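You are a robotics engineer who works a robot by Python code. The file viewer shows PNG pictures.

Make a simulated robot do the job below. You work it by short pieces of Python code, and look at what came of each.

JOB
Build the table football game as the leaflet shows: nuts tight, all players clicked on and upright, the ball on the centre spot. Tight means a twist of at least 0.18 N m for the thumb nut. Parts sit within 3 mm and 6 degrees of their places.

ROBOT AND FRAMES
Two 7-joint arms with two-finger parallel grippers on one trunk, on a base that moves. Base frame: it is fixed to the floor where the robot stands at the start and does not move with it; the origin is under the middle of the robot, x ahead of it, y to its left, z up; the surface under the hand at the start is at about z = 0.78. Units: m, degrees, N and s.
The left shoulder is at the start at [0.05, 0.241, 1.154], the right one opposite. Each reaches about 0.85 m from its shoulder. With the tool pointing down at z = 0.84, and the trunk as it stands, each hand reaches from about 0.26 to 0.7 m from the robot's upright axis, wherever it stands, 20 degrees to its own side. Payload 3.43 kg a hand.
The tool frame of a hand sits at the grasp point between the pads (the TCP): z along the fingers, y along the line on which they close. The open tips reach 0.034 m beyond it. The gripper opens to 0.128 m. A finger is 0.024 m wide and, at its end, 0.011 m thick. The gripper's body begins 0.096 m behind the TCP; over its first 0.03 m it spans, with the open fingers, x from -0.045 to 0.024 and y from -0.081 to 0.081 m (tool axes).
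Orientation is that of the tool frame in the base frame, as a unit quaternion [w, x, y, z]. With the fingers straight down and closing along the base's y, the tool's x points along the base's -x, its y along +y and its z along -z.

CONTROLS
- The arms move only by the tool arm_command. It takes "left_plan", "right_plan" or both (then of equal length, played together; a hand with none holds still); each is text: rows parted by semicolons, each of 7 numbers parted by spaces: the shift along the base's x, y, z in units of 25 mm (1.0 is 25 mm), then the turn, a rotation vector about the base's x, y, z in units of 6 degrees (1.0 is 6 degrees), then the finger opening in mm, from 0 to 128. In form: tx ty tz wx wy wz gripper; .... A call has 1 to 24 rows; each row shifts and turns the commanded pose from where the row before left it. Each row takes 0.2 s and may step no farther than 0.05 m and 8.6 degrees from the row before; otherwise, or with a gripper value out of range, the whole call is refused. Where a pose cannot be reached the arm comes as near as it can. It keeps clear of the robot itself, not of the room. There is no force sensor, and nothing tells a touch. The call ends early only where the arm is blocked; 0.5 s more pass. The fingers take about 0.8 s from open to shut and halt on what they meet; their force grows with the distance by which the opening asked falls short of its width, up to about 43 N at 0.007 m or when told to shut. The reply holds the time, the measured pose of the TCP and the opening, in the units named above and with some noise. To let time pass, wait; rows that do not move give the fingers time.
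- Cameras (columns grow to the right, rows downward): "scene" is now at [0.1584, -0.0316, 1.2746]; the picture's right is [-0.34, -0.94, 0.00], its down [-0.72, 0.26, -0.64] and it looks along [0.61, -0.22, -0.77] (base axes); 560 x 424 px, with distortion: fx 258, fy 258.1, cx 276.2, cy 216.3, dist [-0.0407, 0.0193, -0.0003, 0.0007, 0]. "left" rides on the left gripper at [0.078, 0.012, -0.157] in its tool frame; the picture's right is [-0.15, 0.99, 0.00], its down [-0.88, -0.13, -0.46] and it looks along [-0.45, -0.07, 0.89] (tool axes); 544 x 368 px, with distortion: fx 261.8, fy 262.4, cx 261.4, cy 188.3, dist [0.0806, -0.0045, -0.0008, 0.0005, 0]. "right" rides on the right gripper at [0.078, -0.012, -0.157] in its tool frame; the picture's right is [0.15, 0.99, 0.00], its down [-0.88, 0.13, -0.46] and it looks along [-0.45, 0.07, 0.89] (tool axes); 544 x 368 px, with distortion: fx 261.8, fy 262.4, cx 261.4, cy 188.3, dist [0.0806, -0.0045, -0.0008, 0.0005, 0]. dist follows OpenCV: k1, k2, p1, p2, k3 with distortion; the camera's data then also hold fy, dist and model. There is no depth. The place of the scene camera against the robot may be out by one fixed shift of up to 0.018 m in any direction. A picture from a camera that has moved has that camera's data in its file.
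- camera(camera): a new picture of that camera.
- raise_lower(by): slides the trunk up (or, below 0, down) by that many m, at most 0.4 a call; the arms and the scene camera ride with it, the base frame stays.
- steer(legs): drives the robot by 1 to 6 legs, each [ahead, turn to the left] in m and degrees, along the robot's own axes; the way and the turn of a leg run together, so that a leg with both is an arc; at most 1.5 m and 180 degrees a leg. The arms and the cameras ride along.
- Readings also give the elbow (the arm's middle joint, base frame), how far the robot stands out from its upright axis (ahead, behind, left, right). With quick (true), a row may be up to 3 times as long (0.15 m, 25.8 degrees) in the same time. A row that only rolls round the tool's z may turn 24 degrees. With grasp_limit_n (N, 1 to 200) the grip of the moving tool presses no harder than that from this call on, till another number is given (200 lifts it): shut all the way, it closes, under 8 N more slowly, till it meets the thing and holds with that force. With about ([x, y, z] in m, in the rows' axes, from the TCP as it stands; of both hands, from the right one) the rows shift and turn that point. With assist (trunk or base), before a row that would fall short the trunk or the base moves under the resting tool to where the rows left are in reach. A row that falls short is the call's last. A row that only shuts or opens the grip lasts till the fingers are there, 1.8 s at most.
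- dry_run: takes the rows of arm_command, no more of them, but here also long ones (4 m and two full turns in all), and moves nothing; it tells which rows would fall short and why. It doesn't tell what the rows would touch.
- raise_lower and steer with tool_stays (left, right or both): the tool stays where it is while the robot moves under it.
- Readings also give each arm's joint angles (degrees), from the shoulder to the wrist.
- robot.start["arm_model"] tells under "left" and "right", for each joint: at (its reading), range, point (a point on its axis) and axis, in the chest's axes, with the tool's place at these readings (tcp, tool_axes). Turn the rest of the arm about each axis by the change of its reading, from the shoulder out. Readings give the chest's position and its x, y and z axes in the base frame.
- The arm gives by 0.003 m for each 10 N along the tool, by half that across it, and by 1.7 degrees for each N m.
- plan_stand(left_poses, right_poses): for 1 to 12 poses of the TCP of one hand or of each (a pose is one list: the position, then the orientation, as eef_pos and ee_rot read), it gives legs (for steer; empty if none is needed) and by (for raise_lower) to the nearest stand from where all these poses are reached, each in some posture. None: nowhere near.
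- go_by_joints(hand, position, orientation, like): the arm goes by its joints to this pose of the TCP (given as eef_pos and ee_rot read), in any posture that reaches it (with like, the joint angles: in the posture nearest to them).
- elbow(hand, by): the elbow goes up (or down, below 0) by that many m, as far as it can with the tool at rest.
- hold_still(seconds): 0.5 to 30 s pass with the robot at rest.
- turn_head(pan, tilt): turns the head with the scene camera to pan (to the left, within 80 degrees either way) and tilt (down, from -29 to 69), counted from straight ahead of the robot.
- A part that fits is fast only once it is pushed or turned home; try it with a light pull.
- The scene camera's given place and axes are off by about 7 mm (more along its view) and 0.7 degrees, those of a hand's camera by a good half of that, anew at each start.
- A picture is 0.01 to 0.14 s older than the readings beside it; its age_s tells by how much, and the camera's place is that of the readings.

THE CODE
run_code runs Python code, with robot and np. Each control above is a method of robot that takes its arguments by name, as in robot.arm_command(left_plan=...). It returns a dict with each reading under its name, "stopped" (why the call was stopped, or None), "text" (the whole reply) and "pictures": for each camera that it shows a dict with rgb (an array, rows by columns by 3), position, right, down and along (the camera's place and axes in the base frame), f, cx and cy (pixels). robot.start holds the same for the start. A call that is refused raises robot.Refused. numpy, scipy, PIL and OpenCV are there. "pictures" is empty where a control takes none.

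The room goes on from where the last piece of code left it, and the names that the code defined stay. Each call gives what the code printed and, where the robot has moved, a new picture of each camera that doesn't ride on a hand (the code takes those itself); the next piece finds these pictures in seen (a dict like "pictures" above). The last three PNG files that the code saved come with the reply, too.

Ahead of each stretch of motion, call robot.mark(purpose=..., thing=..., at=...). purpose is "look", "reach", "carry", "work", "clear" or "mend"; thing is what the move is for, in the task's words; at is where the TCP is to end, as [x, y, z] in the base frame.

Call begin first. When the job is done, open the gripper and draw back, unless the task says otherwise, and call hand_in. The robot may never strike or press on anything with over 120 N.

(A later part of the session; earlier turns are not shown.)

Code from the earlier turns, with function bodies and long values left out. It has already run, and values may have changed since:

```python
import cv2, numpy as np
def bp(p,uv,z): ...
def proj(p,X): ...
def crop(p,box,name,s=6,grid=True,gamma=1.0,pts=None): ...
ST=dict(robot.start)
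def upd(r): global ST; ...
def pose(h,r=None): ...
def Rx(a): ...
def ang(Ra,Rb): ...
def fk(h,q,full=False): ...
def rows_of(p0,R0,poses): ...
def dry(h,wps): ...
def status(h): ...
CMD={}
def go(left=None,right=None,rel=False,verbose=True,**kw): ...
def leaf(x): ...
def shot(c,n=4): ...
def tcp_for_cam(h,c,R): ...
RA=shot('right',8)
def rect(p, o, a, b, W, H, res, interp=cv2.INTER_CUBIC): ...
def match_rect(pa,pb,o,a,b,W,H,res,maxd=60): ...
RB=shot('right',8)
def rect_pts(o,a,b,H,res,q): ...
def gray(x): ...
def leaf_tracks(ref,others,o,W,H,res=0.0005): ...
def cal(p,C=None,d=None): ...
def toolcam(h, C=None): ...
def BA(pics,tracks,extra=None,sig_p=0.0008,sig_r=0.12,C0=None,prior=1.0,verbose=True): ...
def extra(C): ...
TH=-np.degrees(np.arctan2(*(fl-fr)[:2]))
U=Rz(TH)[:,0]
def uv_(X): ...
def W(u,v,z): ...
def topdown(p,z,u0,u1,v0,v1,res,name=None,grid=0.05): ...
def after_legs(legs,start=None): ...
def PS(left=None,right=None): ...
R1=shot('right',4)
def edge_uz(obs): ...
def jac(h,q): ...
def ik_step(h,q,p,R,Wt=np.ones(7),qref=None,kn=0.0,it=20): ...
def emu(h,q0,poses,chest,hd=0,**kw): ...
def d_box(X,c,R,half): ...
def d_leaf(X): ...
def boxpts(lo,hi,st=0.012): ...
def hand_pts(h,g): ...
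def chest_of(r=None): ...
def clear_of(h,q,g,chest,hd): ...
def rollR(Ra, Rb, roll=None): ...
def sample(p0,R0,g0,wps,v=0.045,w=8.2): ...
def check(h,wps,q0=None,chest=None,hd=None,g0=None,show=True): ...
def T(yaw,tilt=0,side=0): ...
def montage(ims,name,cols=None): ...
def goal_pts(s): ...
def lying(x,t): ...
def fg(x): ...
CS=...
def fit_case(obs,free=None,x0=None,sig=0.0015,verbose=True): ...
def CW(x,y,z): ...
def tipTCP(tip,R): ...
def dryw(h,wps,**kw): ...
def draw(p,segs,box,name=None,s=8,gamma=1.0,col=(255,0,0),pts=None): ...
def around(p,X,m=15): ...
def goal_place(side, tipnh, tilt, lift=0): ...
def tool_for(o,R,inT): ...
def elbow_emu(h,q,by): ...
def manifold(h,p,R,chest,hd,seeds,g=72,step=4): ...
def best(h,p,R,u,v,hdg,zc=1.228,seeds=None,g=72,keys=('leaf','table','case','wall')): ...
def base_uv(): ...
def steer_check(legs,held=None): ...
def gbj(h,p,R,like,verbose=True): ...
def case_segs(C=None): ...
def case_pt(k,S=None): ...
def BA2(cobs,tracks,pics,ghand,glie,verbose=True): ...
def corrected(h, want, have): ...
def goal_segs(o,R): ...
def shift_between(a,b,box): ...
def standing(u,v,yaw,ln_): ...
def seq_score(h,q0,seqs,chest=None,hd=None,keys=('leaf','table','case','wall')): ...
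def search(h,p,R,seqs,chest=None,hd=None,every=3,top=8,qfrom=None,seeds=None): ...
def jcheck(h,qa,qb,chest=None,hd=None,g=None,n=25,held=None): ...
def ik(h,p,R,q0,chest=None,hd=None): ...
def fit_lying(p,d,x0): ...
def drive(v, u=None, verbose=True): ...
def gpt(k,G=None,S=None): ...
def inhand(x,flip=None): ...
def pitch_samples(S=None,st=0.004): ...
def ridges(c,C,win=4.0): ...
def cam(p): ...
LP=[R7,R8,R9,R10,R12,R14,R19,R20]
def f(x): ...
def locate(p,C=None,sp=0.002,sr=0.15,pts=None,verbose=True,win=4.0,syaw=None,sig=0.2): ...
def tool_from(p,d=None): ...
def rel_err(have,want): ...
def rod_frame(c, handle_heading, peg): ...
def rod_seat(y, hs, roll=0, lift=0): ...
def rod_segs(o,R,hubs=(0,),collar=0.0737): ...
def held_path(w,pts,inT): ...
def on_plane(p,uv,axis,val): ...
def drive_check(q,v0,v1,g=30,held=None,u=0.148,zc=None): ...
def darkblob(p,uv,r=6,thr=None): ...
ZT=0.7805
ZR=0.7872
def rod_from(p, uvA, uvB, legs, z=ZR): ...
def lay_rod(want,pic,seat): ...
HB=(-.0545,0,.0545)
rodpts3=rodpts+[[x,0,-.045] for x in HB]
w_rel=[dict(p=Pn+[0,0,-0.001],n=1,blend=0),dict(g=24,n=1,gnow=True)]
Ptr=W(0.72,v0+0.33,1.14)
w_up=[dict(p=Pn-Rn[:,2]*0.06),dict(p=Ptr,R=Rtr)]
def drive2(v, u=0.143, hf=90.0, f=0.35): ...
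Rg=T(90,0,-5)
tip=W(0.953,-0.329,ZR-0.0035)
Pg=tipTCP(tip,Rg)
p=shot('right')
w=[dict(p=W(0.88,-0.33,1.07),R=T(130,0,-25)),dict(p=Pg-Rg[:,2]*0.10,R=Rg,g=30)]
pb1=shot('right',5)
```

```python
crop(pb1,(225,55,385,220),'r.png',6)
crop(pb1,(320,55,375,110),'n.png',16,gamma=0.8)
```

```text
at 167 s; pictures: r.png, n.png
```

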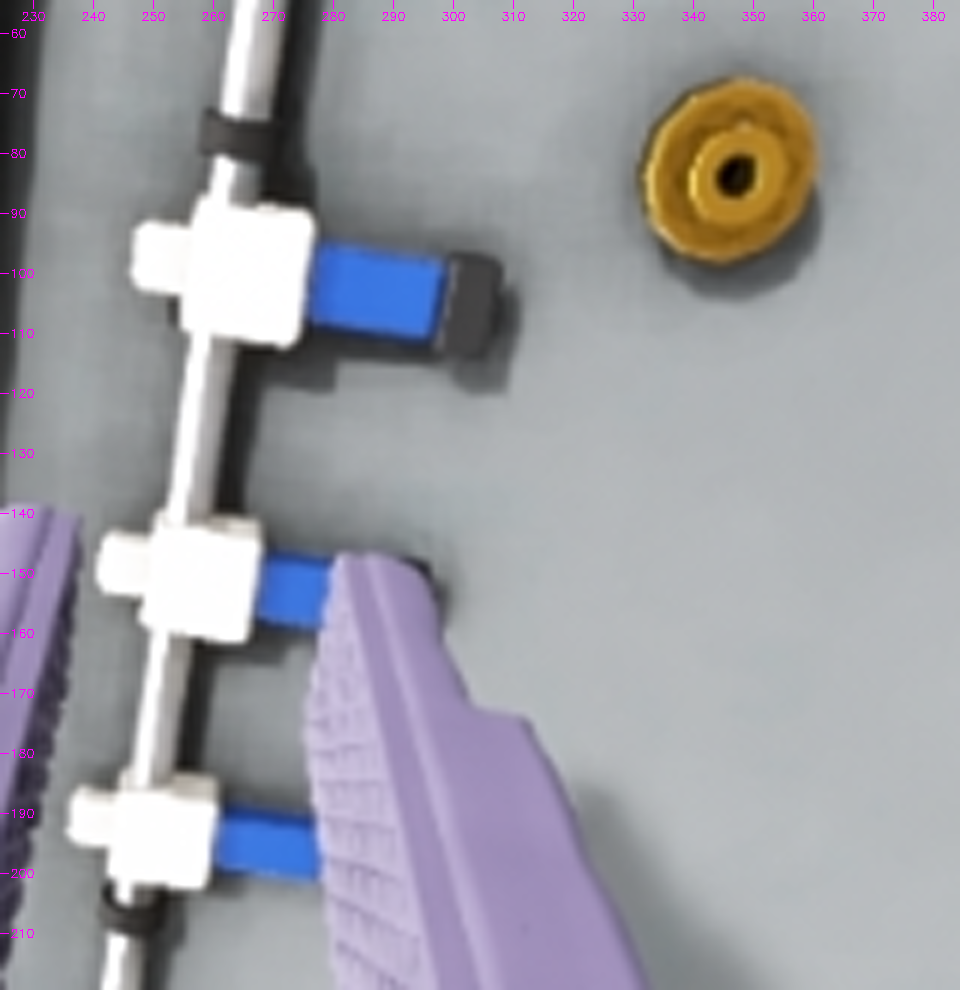

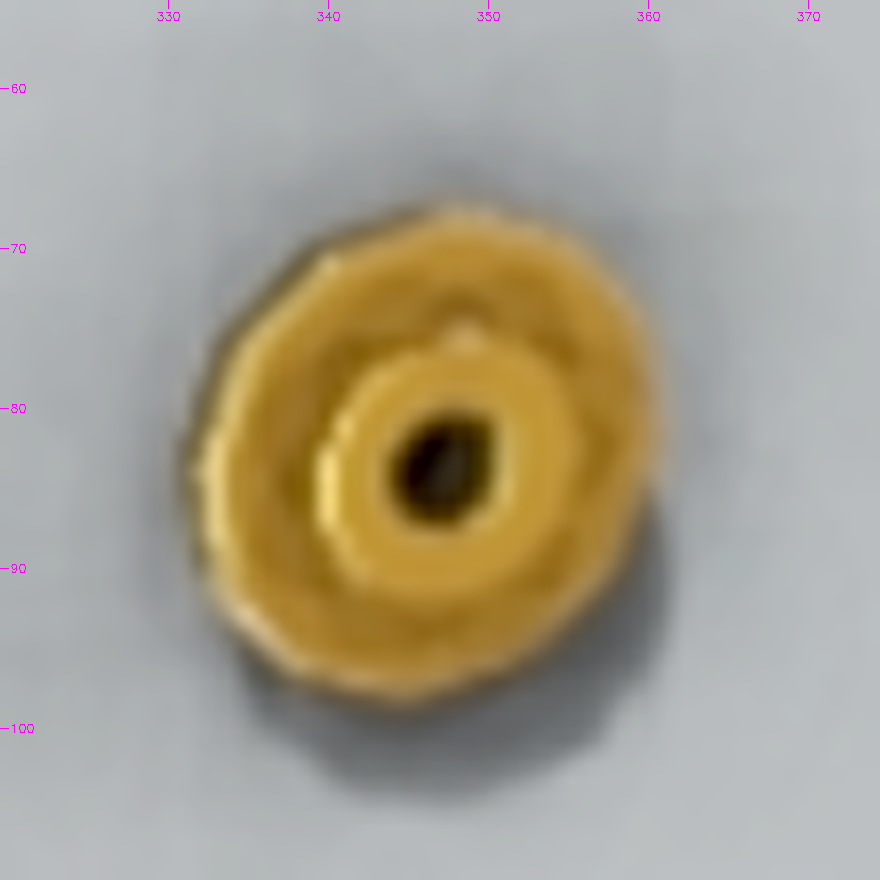

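```python
(ob,Rb),hb_=rod_from(pb1,(246.4,206.3),(264.0,77.2),-U)
print(uv_(Rb[:,2]))
draw(cam(pb1),rod_segs(ob,Rb,HB),(195,0,385,260),'r.png',4)
c=cam(pb1)
print('nut',uv_(bp(c,(347.2,83.8),ZT+0.012)),'rail',[uv_(bp(c,x,ZT+0.012)).round(4) for x in [(199,5),(224.5,5),(195.5,150),(216.5,130)]])
```

```text
rod [ 0.9522 -0.3014  0.7872] -89.93921693529069 0.147929908419865
[1.     0.0011 0.    ]
nut [ 0.8739 -0.3812  0.7925] rail [array([ 1.0154, -0.4215,  0.7925]), array([ 0.9935, -0.4248,  0.7925]), array([ 1.0163, -0.2915,  0.7925]), array([ 0.9944, -0.3178,  0.7925])]
at 167 s; pictures: r.png
```

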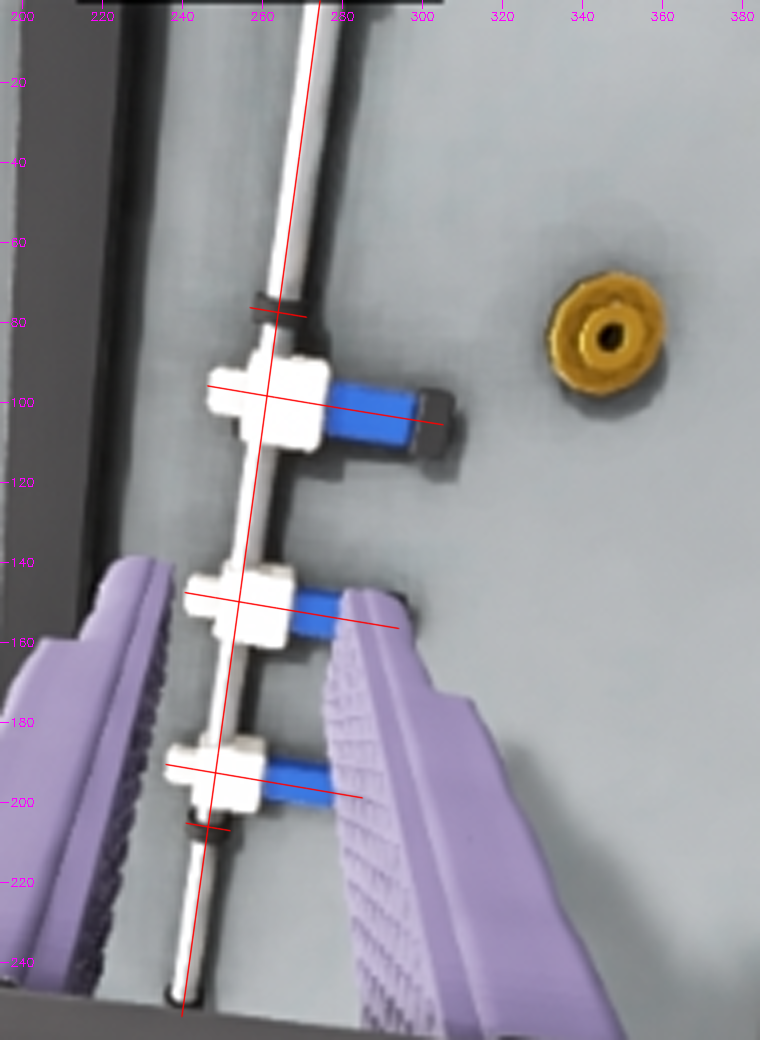

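```python
ax=ob+Rb[:,0]*0.0273
Pg=ax+Rg[:,2]*0.0035-Rg[:,2]*0.034
have=tool_from(pb1);pe,Re=corrected('right',(Pg,Rg),have)
w=[dict(p=pe-Rg[:,2]*0.025,R=Re,g=22),dict(p=pe,v=0.015)]
go(right=w,rel=True)
pb2=shot('right',4)
draw(cam(pb2),rod_segs(ob,Rb,HB),(150,0,400,260),'r.png',4)
print(uv_(tool_from(pb2)[0]-Pg)*1e3)
```

```text
right p [ 0.7469 -0.6751  0.8175] grip 21.9 q [64.1, 87.8, -124.1, 39.6, 140.0, -51.6, -63.4] elbow [0.4713, -0.6618, 1.2113] chest 1.232 | err mm [ 0.4158  0.7368 -0.3787] deg 0.35 rows 5 t 168.8
[ 0.8975 -0.019   0.4587]
at 169 s; pictures: scene, r.png
```

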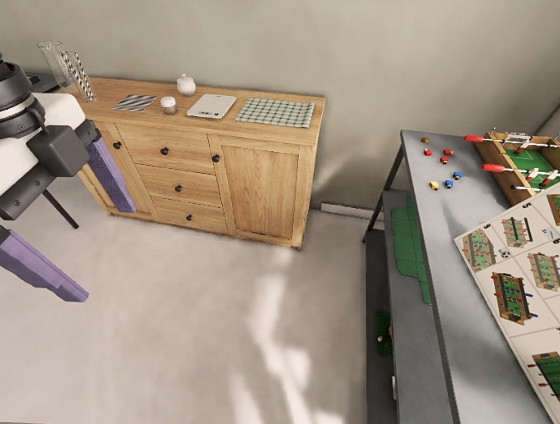

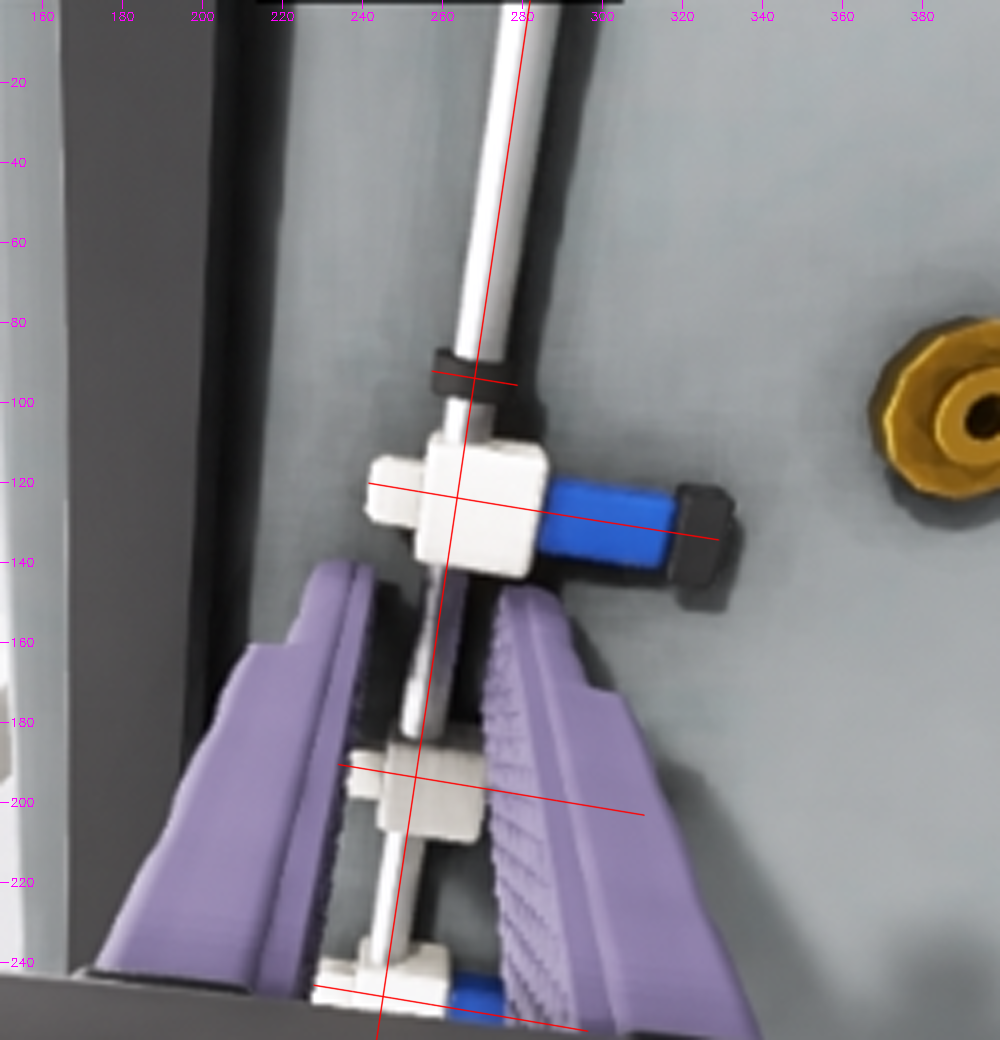

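```python
go(right=[dict(g=0,n=1,gnow=True)],rel=True,grasp_limit_n=35)
pb3=shot('right',4)
tp,tR=tool_from(pb3)
o_in=tR.T@(ob-tp);R_in=tR.T@Rb;print(o_in,R_in)
R_in=np.array([[1,0,0],[0,R_in[1,1],R_in[1,2]],[0,R_in[2,1],R_in[2,2]]]);u_,s_,vt_=np.linalg.svd(R_in);R_in=u_@vt_
RinT=(np.array([o_in[0],0,o_in[2]]),R_in)
draw(cal(pb3),rod_segs(tp+tR@RinT[0],tR@RinT[1],HB),(150,0,400,260),'r.png',4)
u0,v0,_=base_uv()
Ptr=W(0.74,v0+0.31,1.15);Rtr=T(180,0,-35)
wl=[dict(p=CMD['right'][0]+[0,0,0.06]-0.01*U),dict(p=W(0.88,-0.33,1.07),R=T(115,0,-20)),dict(p=W(0.80,-0.27,1.14),R=T(150,0,-30)),dict(p=Ptr,R=Rtr)]
q1=check('right',wl);held_path(wl,rodpts3,RinT);dryw('right',wl)
X=np.array(rodpts3)@RinT[1].T+RinT[0]
drive_check(q1,v0,0.22,g=7,held=X)
ps=sample(*pose('right'),0,wl);print('max u',max((X@R.T+p)@U).max() if False else np.round([((X@R.T+p)@U).max() for p,R,g in ps],3))
for roll in(60,70,75):
    Pl,Rl_=tool_for(*rod_seat(CS['n1'],1,roll),RinT);print(roll,uv_(Pl),uv_(Rl_[:,2]),uv_(Rl_[:,0]))
```

```text
right p [ 0.747  -0.6751  0.8173] grip 6.7 q [64.0, 87.8, -124.1, 39.6, 140.0, -51.5, -63.5] elbow [0.4713, -0.6618, 1.2113] chest 1.232 | err mm [ 0.5158  0.7368 -0.5787] deg 0.15 rows 1 t 169.6
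[-0.0273  0.0009  0.0307] [[ 1.     -0.0015 -0.0021]
 [-0.0019  0.0809 -0.9967]
 [ 0.0017  0.9967  0.0809]]
right rows 16 max err 0.0000 q end [  86.  123.  -68.  108.  106.  -73. -103.] elbow [ 0.656 -0.597  1.25 ] limit margin [84. 14. 26. 34. 36. 41. 69.]
   min clearance {'leaf': '0.140@3', 'table': '0.148@0', 'case': '0.609@0', 'wall': '0.133@0', 'fleaf': '0.071@15', 'ftable': '0.023@0'}
held to case box [0.482 0.482 0.482 0.485 0.493 0.505 0.515 0.52  0.525 0.532 0.542 0.55  0.556 0.562 0.559 0.553] leaf 0.040
dry: every row is in reach
   drive {'leaf': 0.141, 'table': 0.39, 'case': 0.315, 'wall': 0.305, 'fleaf': 0.07, 'ftable': 0.332, 'heldleaf': 0.057, 'heldcase': 0.227}
max u [0.951 0.947 0.948 0.951 0.954 0.957 0.959 0.96  0.959 0.957 0.952 0.945 0.936 0.924 0.911 0.903]
60 [0.8453 0.5442 0.8708] [-0.0185  0.5681 -0.8227] [0.9995 0.0326 0.    ]
70 [0.8452 0.5488 0.8734] [-0.0136  0.4167 -0.9089] [0.9995 0.0326 0.    ]
75 [0.8451 0.5513 0.8745] [-0.011   0.3359 -0.9418] [0.9995 0.0326 0.    ]
at 170 s; pictures: scene, r.png
```

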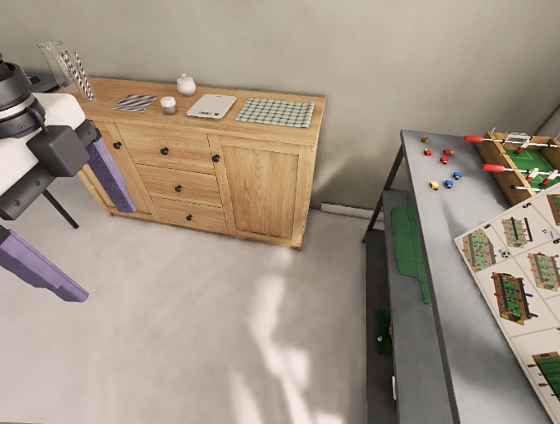

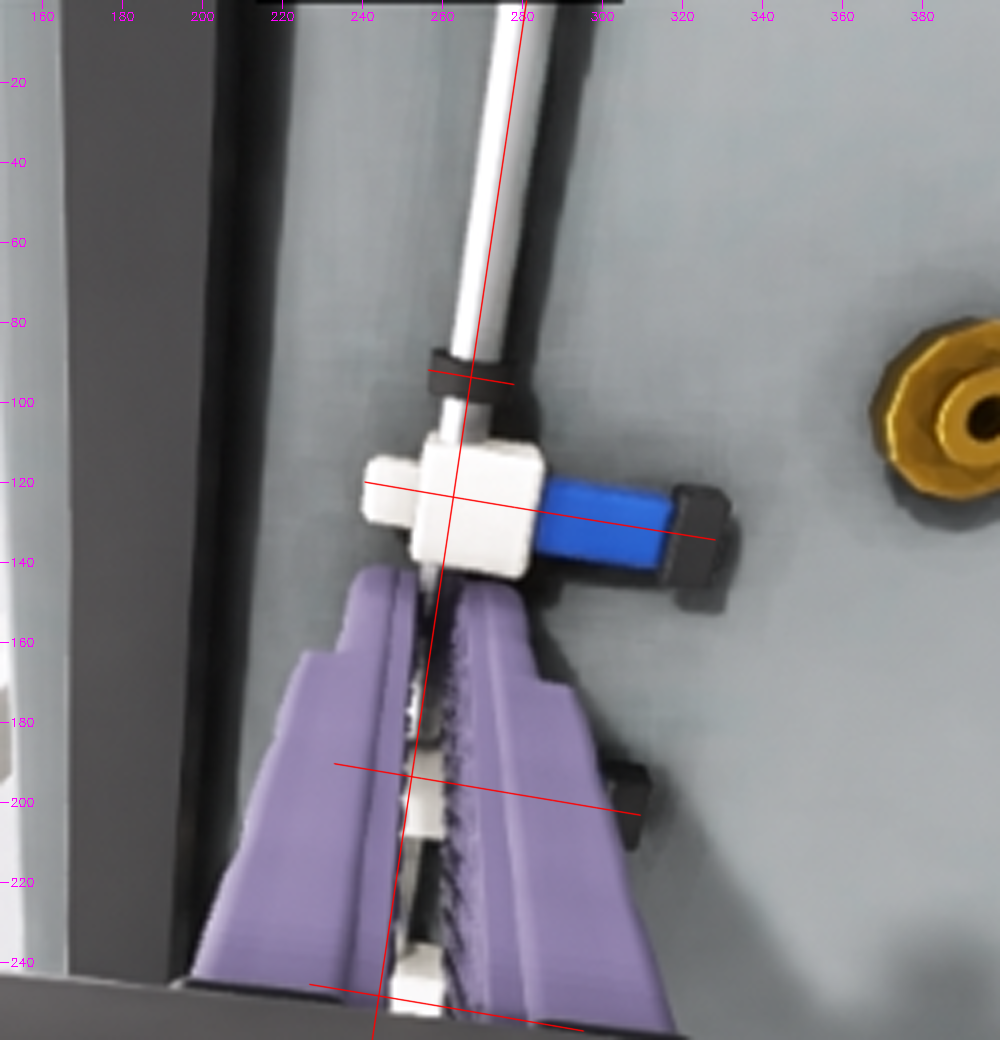

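```python
Pl,Rl_=tool_for(*rod_seat(CS['n1'],1,78),RinT)
wl=[dict(p=CMD['right'][0]+[0,0,0.06]-0.01*U),dict(p=W(0.88,-0.33,1.085),R=T(112,0,-20)),dict(p=W(0.82,-0.27,1.155),R=T(145,0,-30)),dict(p=Ptr+[0,0,0.005],R=Rtr)]
q1=check('right',wl);held_path(wl,rodpts3,RinT)
robot.mark(purpose='carry',thing='blue midfield rod',at=[float(x) for x in Pl])
go(right=wl,rel=True)
p=shot('right');tp,tR=tool_from(p)
draw(cal(p),rod_segs(tp+tR@RinT[0],tR@RinT[1],HB),(0,0,544,368),'r.png',2.4)
q1=ST['right_joint angles'];drive_check(q1,v0,0.22,g=7,held=X)
for vr in(0.16,0.2,0.24):
    check('right',[dict(p=Pl+[0,0,0.09],R=Rl_),dict(p=Pl+[0,0,-0.002],v=0.025)],q0=q1,chest=W(0.142,vr,1.228),hd=TH+90)
```

```text
right rows 16 max err 0.0000 q end [  87.  122.  -67.  107.  106.  -75. -103.] elbow [ 0.657 -0.596  1.249] limit margin [83. 17. 27. 37. 37. 38. 69.]
   min clearance {'leaf': '0.139@3', 'table': '0.149@0', 'case': '0.609@0', 'wall': '0.133@0', 'fleaf': '0.076@15', 'ftable': '0.025@0'}
held to case box [0.482 0.482 0.482 0.486 0.494 0.507 0.517 0.521 0.526 0.532 0.539 0.546 0.553 0.561 0.561 0.555] leaf 0.063
right p [ 0.6071 -0.4617  1.1551] grip 6.7 q [81.8, 123.5, -64.9, 107.7, 108.0, -71.6, -103.2] elbow [0.368, -0.8071, 1.2637] chest 1.232 | err mm [-0.0816  1.4468  0.1   ] deg 0.22 rows 16 t 173.2
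   drive {'leaf': 0.147, 'table': 0.39, 'case': 0.32, 'wall': 0.306, 'fleaf': 0.075, 'ftable': 0.338, 'heldleaf': 0.062, 'heldcase': 0.233}
right rows 10 max err 0.0000 q end [  63.   85.  -87.   57.  113.  -54. -127.] elbow [0.69  0.253 1.207] limit margin [89. 26. 60. 39. 51. 44. 45.]
   min clearance {'leaf': '0.107@9', 'table': '0.164@9', 'case': '0.071@9', 'wall': '0.203@9', 'fleaf': '0.276@0', 'ftable': '0.056@9'}
right rows 10 max err 0.0000 q end [  67.   92.  -95.   65.  115.  -51. -128.] elbow [0.694 0.258 1.223] limit margin [89. 25. 52. 39. 49. 44. 44.]
   min clearance {'leaf': '0.122@9', 'table': '0.164@9', 'case': '0.071@9', 'wall': '0.203@9', 'fleaf': '0.304@0', 'ftable': '0.056@9'}
right rows 10 max err 0.0000 q end [  72.   98. -102.   71.  115.  -49. -129.] elbow [0.693 0.264 1.232] limit margin [89. 25. 45. 38. 49. 44. 43.]
   min clearance {'leaf': '0.133@9', 'table': '0.164@9', 'case': '0.071@9', 'wall': '0.203@9', 'fleaf': '0.331@1', 'ftable': '0.056@9'}
at 173 s; pictures: scene, r.png
```

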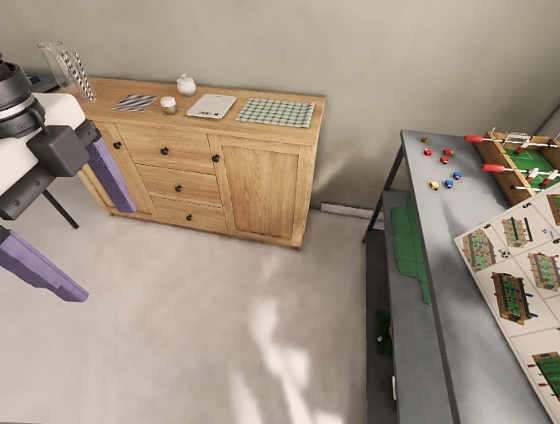

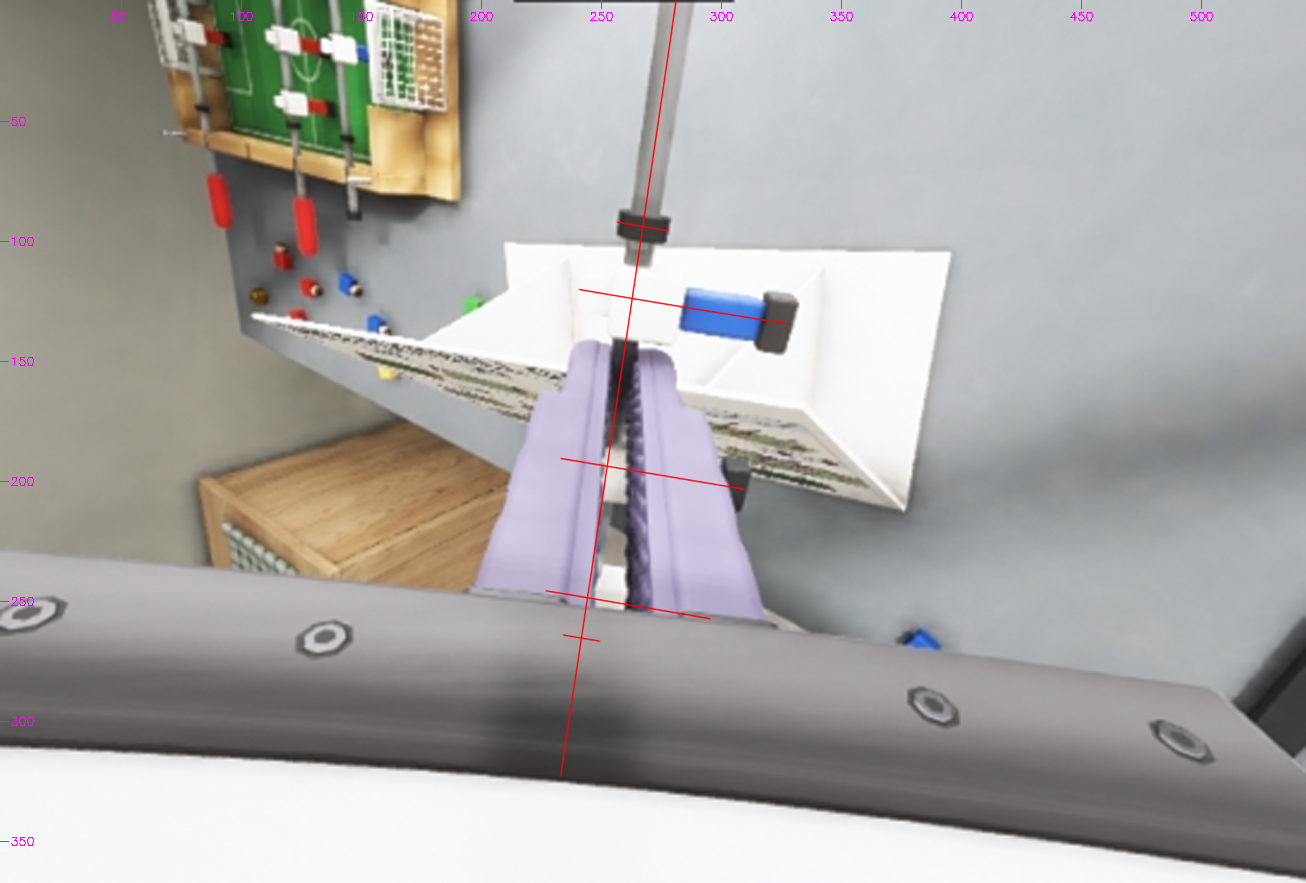

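```python
drive2(0.18,0.142,90.0)
w=[dict(p=Pl+[0,0,0.09],R=Rl_),dict(p=Pl+[0,0,0.035],v=0.025)];w2=w+[dict(p=Pl+[0,0,-0.002],v=0.02)]
check('right',w2);held_path(w,rodpts3,RinT);dryw('right',w2)
```

```text
drive [[0.679, -0.3]] None [ 0.1429  0.1796 89.8635] t 177.1
right rows 11 max err 0.0000 q end [  64.   88.  -92.   61.  114.  -52. -127.] elbow [0.693 0.256 1.218] limit margin [89. 25. 55. 39. 50. 44. 45.]
   min clearance {'leaf': '0.117@10', 'table': '0.164@10', 'case': '0.071@10', 'wall': '0.203@10', 'fleaf': '0.291@0', 'ftable': '0.056@10'}
held to case box [ 0.216  0.185  0.152  0.119  0.086  0.055  0.03   0.008 -0.004] leaf 0.266
dry: every row is in reach
at 177 s; pictures: scene
```

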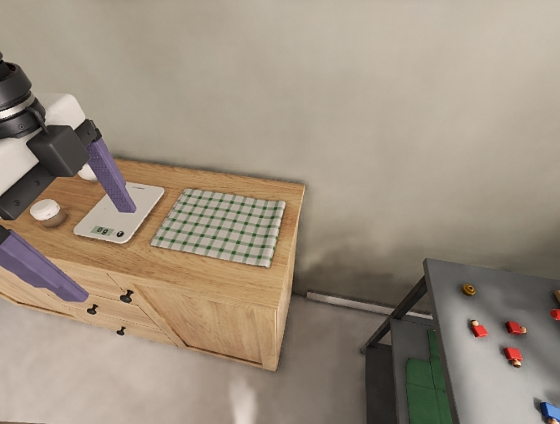

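```python
go(right=w)
p=shot('right',3);locate(p,win=6);want=(Pl,Rl_);rel_err(tool_from(p),want)
def camd(p): return cal(p,None,p.get('d'))
tp,tR=tool_from(p)
draw(camd(p),case_segs()+rod_segs(tp+tR@RinT[0],tR@RinT[1],HB),(0,0,544,368),'r.png',2.4)
```

```text
right p [0.9942 0.1783 0.9127] grip 6.7 q [64.9, 91.0, -85.1, 64.4, 109.1, -58.2, -124.1] elbow [0.7353, -0.0491, 1.2269] chest 1.231 | err mm [0.223  0.2303 2.7476] deg 0.35 rows 9 t 179.8
locate: n 224 rms 0.09 d mm [-1.3  -0.79  0.09] deg [ 0.04 -0.18  0.03] sd [0.24 0.18 0.13]
have-want (case axes) mm [-1.25  0.48 37.12] deg [-0.23 -0.04 -0.08]
at 180 s; pictures: scene, r.png
```

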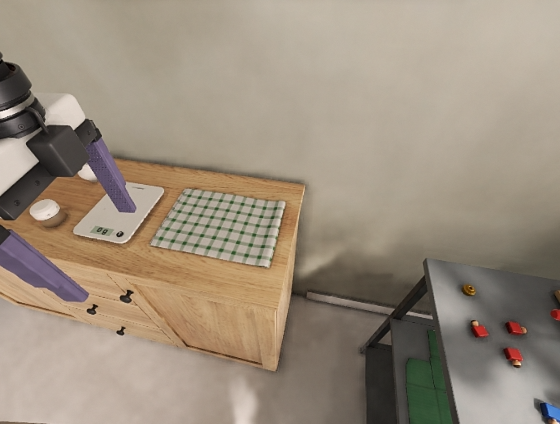

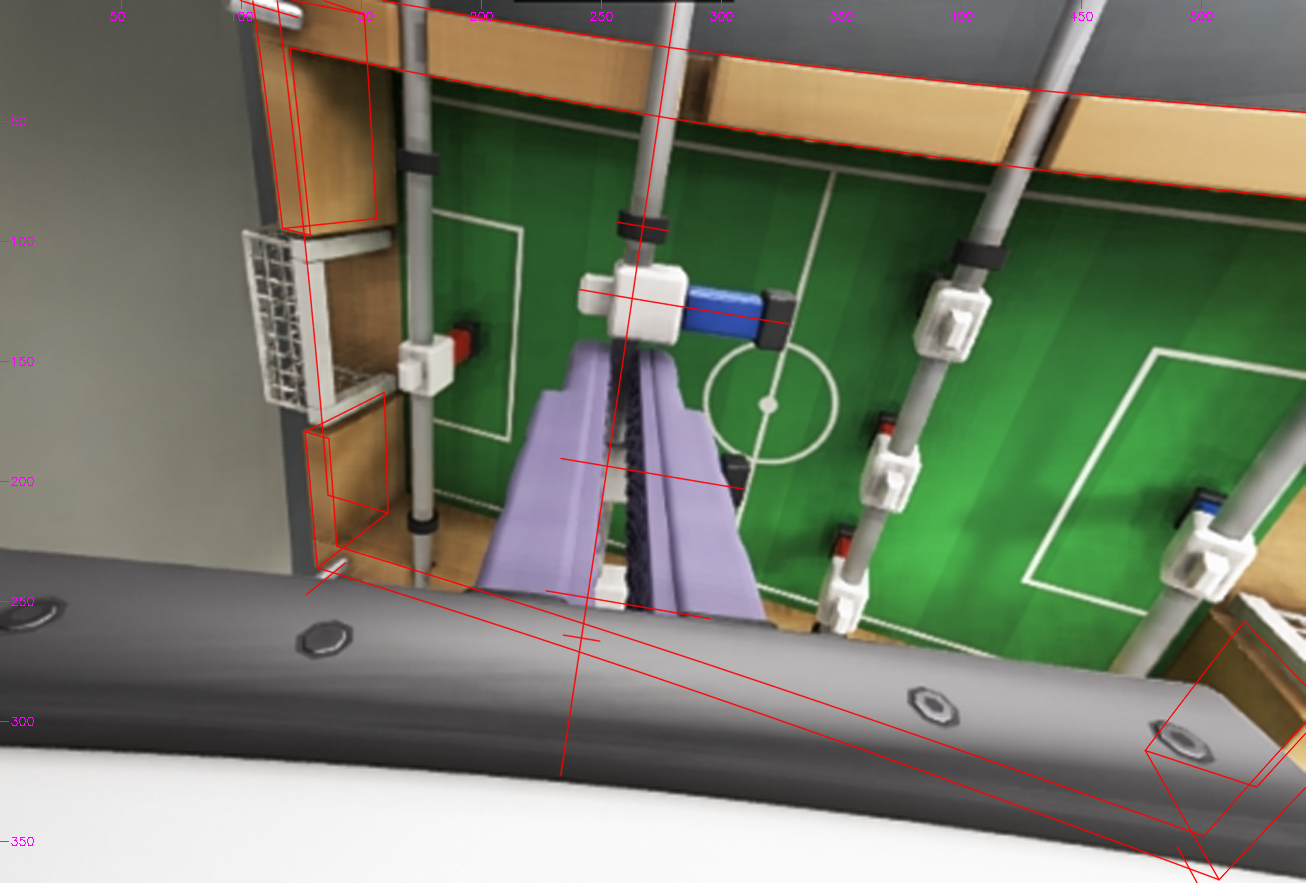

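```python
p=lay_rod(want,p,None)
tp,tR=tool_from(p)
draw(camd(p),rod_segs(tp+tR@RinT[0],tR@RinT[1],HB),(0,0,544,368),'r.png',2.4)
pseat2=p
```

```text
right p [0.9949 0.1772 0.8749] grip 6.7 q [60.8, 88.4, -88.0, 61.4, 114.6, -52.0, -127.9] elbow [0.7401, -0.0393, 1.2184] chest 1.231 | err mm [-0.0728  0.0271  1.7641] deg 0.30 rows 4 t 181.0
locate: n 193 rms 0.09 d mm [ 0.69 -0.03  1.8 ] deg [ 0.04 -0.24  0.04] sd [0.22 0.13 0.12]
have-want (case axes) mm [-0.21 -0.28  0.01] deg [0.31 0.08 0.07]
at 181 s; pictures: scene, r.png
```

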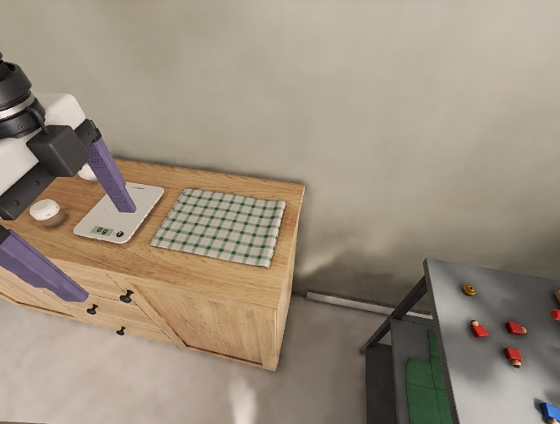

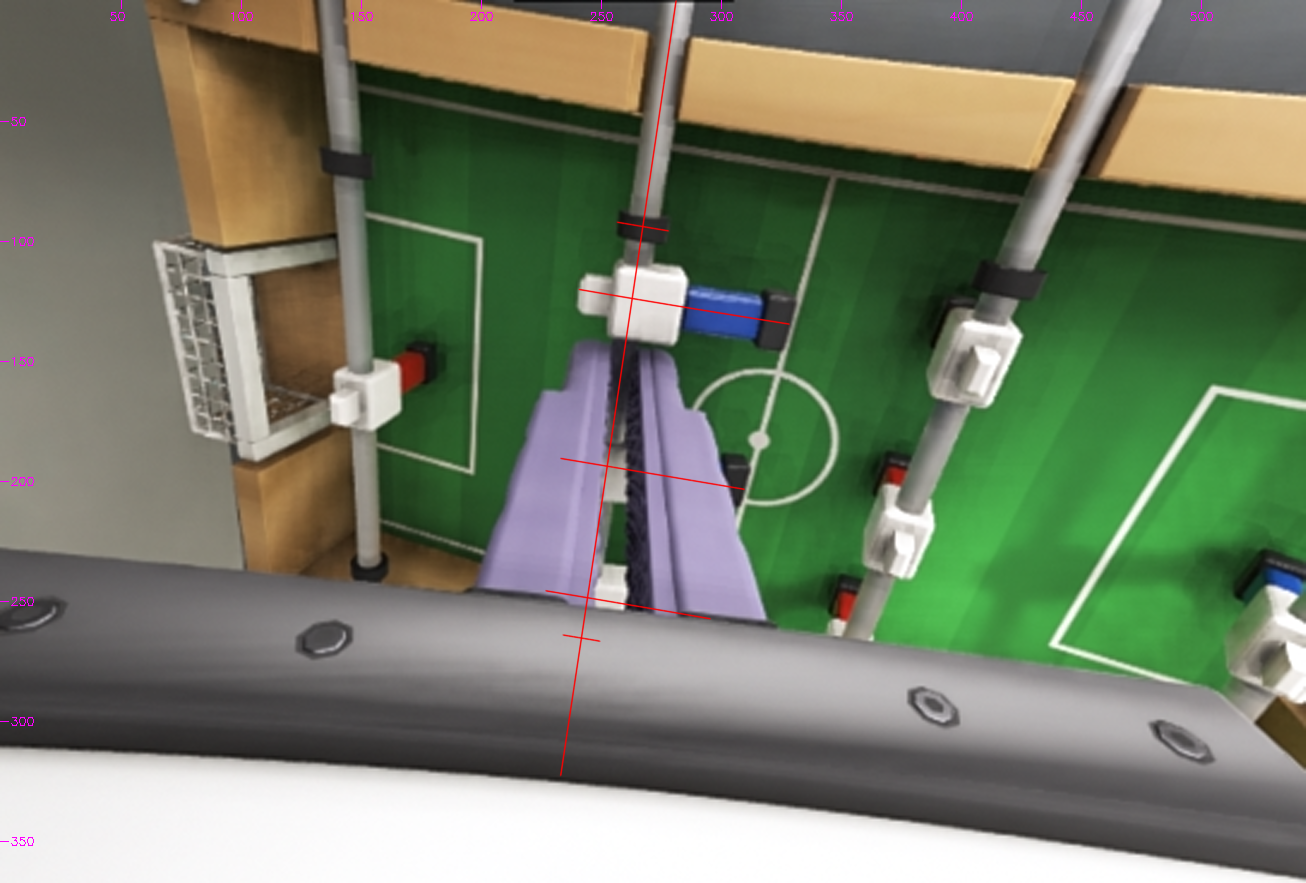

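```python
pics={k:v for k,v in globals().items() if isinstance(v,dict) and 'rgb' in v and 'position' in v}
for k,v in pics.items():
    try:
        hits=[]
        for nm,X in(('h2a',W(0.49,-0.461,ZT+0.012)),('h2b',W(0.839,-0.461,ZT+0.012)),('h1a',W(1.005,-0.483,ZT+0.012)),('h1b',W(1.005,-0.137,ZT+0.012))):
            uv=proj(v,X[None])[0];H,Wd=v['rgb'].shape[:2]
            if 5<uv[0]<Wd-5 and 5<uv[1]<(250 if H==368 else H-5): hits.append((nm,uv.round(0).tolist(),round(float(np.linalg.norm(X-v['position'])),2)))
        print(k,v.get('cam'),uv_(v['position']).round(2),uv_(v['along']).round(2),hits)
    except Exception as e: print(k,e)
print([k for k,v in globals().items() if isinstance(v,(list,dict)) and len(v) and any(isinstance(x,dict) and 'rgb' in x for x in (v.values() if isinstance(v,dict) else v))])
```

```text
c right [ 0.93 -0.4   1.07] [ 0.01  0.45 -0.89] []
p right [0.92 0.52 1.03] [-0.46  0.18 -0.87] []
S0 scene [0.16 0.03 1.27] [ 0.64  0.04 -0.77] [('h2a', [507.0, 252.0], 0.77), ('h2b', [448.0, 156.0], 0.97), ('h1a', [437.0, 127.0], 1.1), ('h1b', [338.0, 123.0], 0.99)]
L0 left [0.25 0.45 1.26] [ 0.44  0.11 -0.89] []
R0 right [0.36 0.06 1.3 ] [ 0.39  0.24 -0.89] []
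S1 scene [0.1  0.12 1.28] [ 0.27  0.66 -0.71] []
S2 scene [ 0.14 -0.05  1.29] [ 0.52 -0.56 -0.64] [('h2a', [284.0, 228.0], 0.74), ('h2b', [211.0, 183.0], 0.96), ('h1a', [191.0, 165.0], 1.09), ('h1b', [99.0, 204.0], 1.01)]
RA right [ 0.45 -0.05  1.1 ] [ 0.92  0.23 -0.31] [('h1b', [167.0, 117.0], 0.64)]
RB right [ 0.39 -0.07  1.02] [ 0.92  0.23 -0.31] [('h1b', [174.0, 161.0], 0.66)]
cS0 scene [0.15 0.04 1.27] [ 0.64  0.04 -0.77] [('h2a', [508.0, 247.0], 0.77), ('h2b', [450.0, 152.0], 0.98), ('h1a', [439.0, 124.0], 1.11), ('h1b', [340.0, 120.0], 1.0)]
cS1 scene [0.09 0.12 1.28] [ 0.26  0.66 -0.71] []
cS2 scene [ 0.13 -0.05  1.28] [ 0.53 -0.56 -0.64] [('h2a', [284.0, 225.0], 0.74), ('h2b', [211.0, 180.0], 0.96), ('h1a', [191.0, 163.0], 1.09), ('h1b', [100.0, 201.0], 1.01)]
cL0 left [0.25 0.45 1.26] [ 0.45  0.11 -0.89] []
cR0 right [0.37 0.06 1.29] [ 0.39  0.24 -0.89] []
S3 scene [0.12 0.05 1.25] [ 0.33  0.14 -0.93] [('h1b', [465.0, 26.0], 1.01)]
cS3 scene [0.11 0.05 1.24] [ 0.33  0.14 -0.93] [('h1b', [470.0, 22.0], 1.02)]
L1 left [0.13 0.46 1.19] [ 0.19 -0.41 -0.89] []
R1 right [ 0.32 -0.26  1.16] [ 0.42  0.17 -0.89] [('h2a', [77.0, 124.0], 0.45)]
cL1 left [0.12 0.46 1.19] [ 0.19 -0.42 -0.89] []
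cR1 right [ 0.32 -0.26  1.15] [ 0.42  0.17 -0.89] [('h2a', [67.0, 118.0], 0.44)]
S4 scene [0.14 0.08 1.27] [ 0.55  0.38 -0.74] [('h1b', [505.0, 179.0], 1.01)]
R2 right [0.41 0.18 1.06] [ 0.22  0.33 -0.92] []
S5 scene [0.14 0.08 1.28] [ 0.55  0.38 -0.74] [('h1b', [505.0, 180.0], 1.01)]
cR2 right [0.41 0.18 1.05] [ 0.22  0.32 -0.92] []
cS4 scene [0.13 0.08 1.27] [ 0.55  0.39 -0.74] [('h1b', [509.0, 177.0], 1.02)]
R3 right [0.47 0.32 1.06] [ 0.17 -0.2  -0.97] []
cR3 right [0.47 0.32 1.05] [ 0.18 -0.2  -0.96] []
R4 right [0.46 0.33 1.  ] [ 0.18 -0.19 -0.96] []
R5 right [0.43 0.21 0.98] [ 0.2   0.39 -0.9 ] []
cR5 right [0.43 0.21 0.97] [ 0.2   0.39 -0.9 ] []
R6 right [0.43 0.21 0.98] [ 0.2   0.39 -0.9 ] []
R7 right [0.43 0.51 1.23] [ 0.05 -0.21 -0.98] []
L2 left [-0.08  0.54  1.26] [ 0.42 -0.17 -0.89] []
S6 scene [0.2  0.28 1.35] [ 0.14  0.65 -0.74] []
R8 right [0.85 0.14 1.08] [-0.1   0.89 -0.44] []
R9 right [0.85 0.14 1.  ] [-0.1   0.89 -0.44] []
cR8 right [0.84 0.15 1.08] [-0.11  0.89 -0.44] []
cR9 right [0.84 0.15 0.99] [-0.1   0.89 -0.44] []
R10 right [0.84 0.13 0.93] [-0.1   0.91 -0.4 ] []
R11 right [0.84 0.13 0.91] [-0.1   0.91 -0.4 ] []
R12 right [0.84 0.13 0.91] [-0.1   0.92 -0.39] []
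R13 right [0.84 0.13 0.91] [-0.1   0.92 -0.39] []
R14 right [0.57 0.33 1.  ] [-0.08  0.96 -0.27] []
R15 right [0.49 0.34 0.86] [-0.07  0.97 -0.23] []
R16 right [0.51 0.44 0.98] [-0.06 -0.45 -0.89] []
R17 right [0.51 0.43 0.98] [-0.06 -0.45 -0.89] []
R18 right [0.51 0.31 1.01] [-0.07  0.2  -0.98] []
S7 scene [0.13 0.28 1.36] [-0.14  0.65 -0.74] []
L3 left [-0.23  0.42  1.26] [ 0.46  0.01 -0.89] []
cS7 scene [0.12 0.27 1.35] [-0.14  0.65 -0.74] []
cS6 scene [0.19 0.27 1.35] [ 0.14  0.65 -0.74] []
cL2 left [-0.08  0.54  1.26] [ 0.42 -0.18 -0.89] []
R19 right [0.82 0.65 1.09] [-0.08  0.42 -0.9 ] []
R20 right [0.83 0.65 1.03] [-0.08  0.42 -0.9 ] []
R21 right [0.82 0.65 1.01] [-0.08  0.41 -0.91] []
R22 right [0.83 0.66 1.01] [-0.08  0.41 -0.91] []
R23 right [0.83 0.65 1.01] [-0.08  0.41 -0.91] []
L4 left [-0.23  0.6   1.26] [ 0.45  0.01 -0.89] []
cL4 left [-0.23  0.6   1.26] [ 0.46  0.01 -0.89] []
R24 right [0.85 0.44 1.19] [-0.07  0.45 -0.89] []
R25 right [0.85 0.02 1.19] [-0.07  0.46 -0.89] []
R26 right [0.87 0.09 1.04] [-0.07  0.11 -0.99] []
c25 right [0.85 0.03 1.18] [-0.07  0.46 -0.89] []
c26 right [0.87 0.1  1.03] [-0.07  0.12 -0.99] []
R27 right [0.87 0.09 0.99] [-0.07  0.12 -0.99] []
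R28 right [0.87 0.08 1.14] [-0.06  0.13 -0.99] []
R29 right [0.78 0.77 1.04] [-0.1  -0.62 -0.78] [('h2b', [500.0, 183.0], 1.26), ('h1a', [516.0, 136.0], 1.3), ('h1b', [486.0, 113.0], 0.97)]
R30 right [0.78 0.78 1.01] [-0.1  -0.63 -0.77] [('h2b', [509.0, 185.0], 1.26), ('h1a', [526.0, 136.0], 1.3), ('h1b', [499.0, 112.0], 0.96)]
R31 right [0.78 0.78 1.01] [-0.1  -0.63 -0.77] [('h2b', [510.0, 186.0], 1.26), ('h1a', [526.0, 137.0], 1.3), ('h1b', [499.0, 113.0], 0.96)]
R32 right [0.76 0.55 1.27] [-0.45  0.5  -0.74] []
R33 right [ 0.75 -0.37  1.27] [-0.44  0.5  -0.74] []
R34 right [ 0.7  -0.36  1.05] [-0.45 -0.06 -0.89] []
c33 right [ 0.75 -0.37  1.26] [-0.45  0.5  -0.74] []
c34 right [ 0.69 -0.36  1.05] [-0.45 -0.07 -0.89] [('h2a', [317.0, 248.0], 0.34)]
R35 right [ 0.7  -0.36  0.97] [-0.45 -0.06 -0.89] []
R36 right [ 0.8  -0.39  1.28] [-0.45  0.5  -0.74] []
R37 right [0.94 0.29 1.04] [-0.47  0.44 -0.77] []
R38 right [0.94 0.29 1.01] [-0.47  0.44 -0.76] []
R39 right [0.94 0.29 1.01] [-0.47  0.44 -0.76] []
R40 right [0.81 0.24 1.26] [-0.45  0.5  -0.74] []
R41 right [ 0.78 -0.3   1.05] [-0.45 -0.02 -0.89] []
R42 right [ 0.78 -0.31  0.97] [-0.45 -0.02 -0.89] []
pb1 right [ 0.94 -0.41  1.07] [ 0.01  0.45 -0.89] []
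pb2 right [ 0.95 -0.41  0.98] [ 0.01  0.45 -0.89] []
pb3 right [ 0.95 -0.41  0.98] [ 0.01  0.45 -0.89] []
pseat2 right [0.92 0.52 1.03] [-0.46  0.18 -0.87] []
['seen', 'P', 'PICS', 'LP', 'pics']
at 181 s; pictures: none, as the robot has not moved
```

```python
crop(RA,(0,0,544,368),'a.png',2.4)
crop(RB,(0,0,544,368),'b.png',2.4)
crop(R1,(40,90,130,160),'c.png',10,gamma=0.6)
print(type(LP), len(LP), [ (k if isinstance(LP,dict) else 0) for k in LP])
```

```text
<class 'list'> 8 [0, 0, 0, 0, 0, 0, 0, 0]
at 181 s; pictures: a.png, b.png, c.png
```

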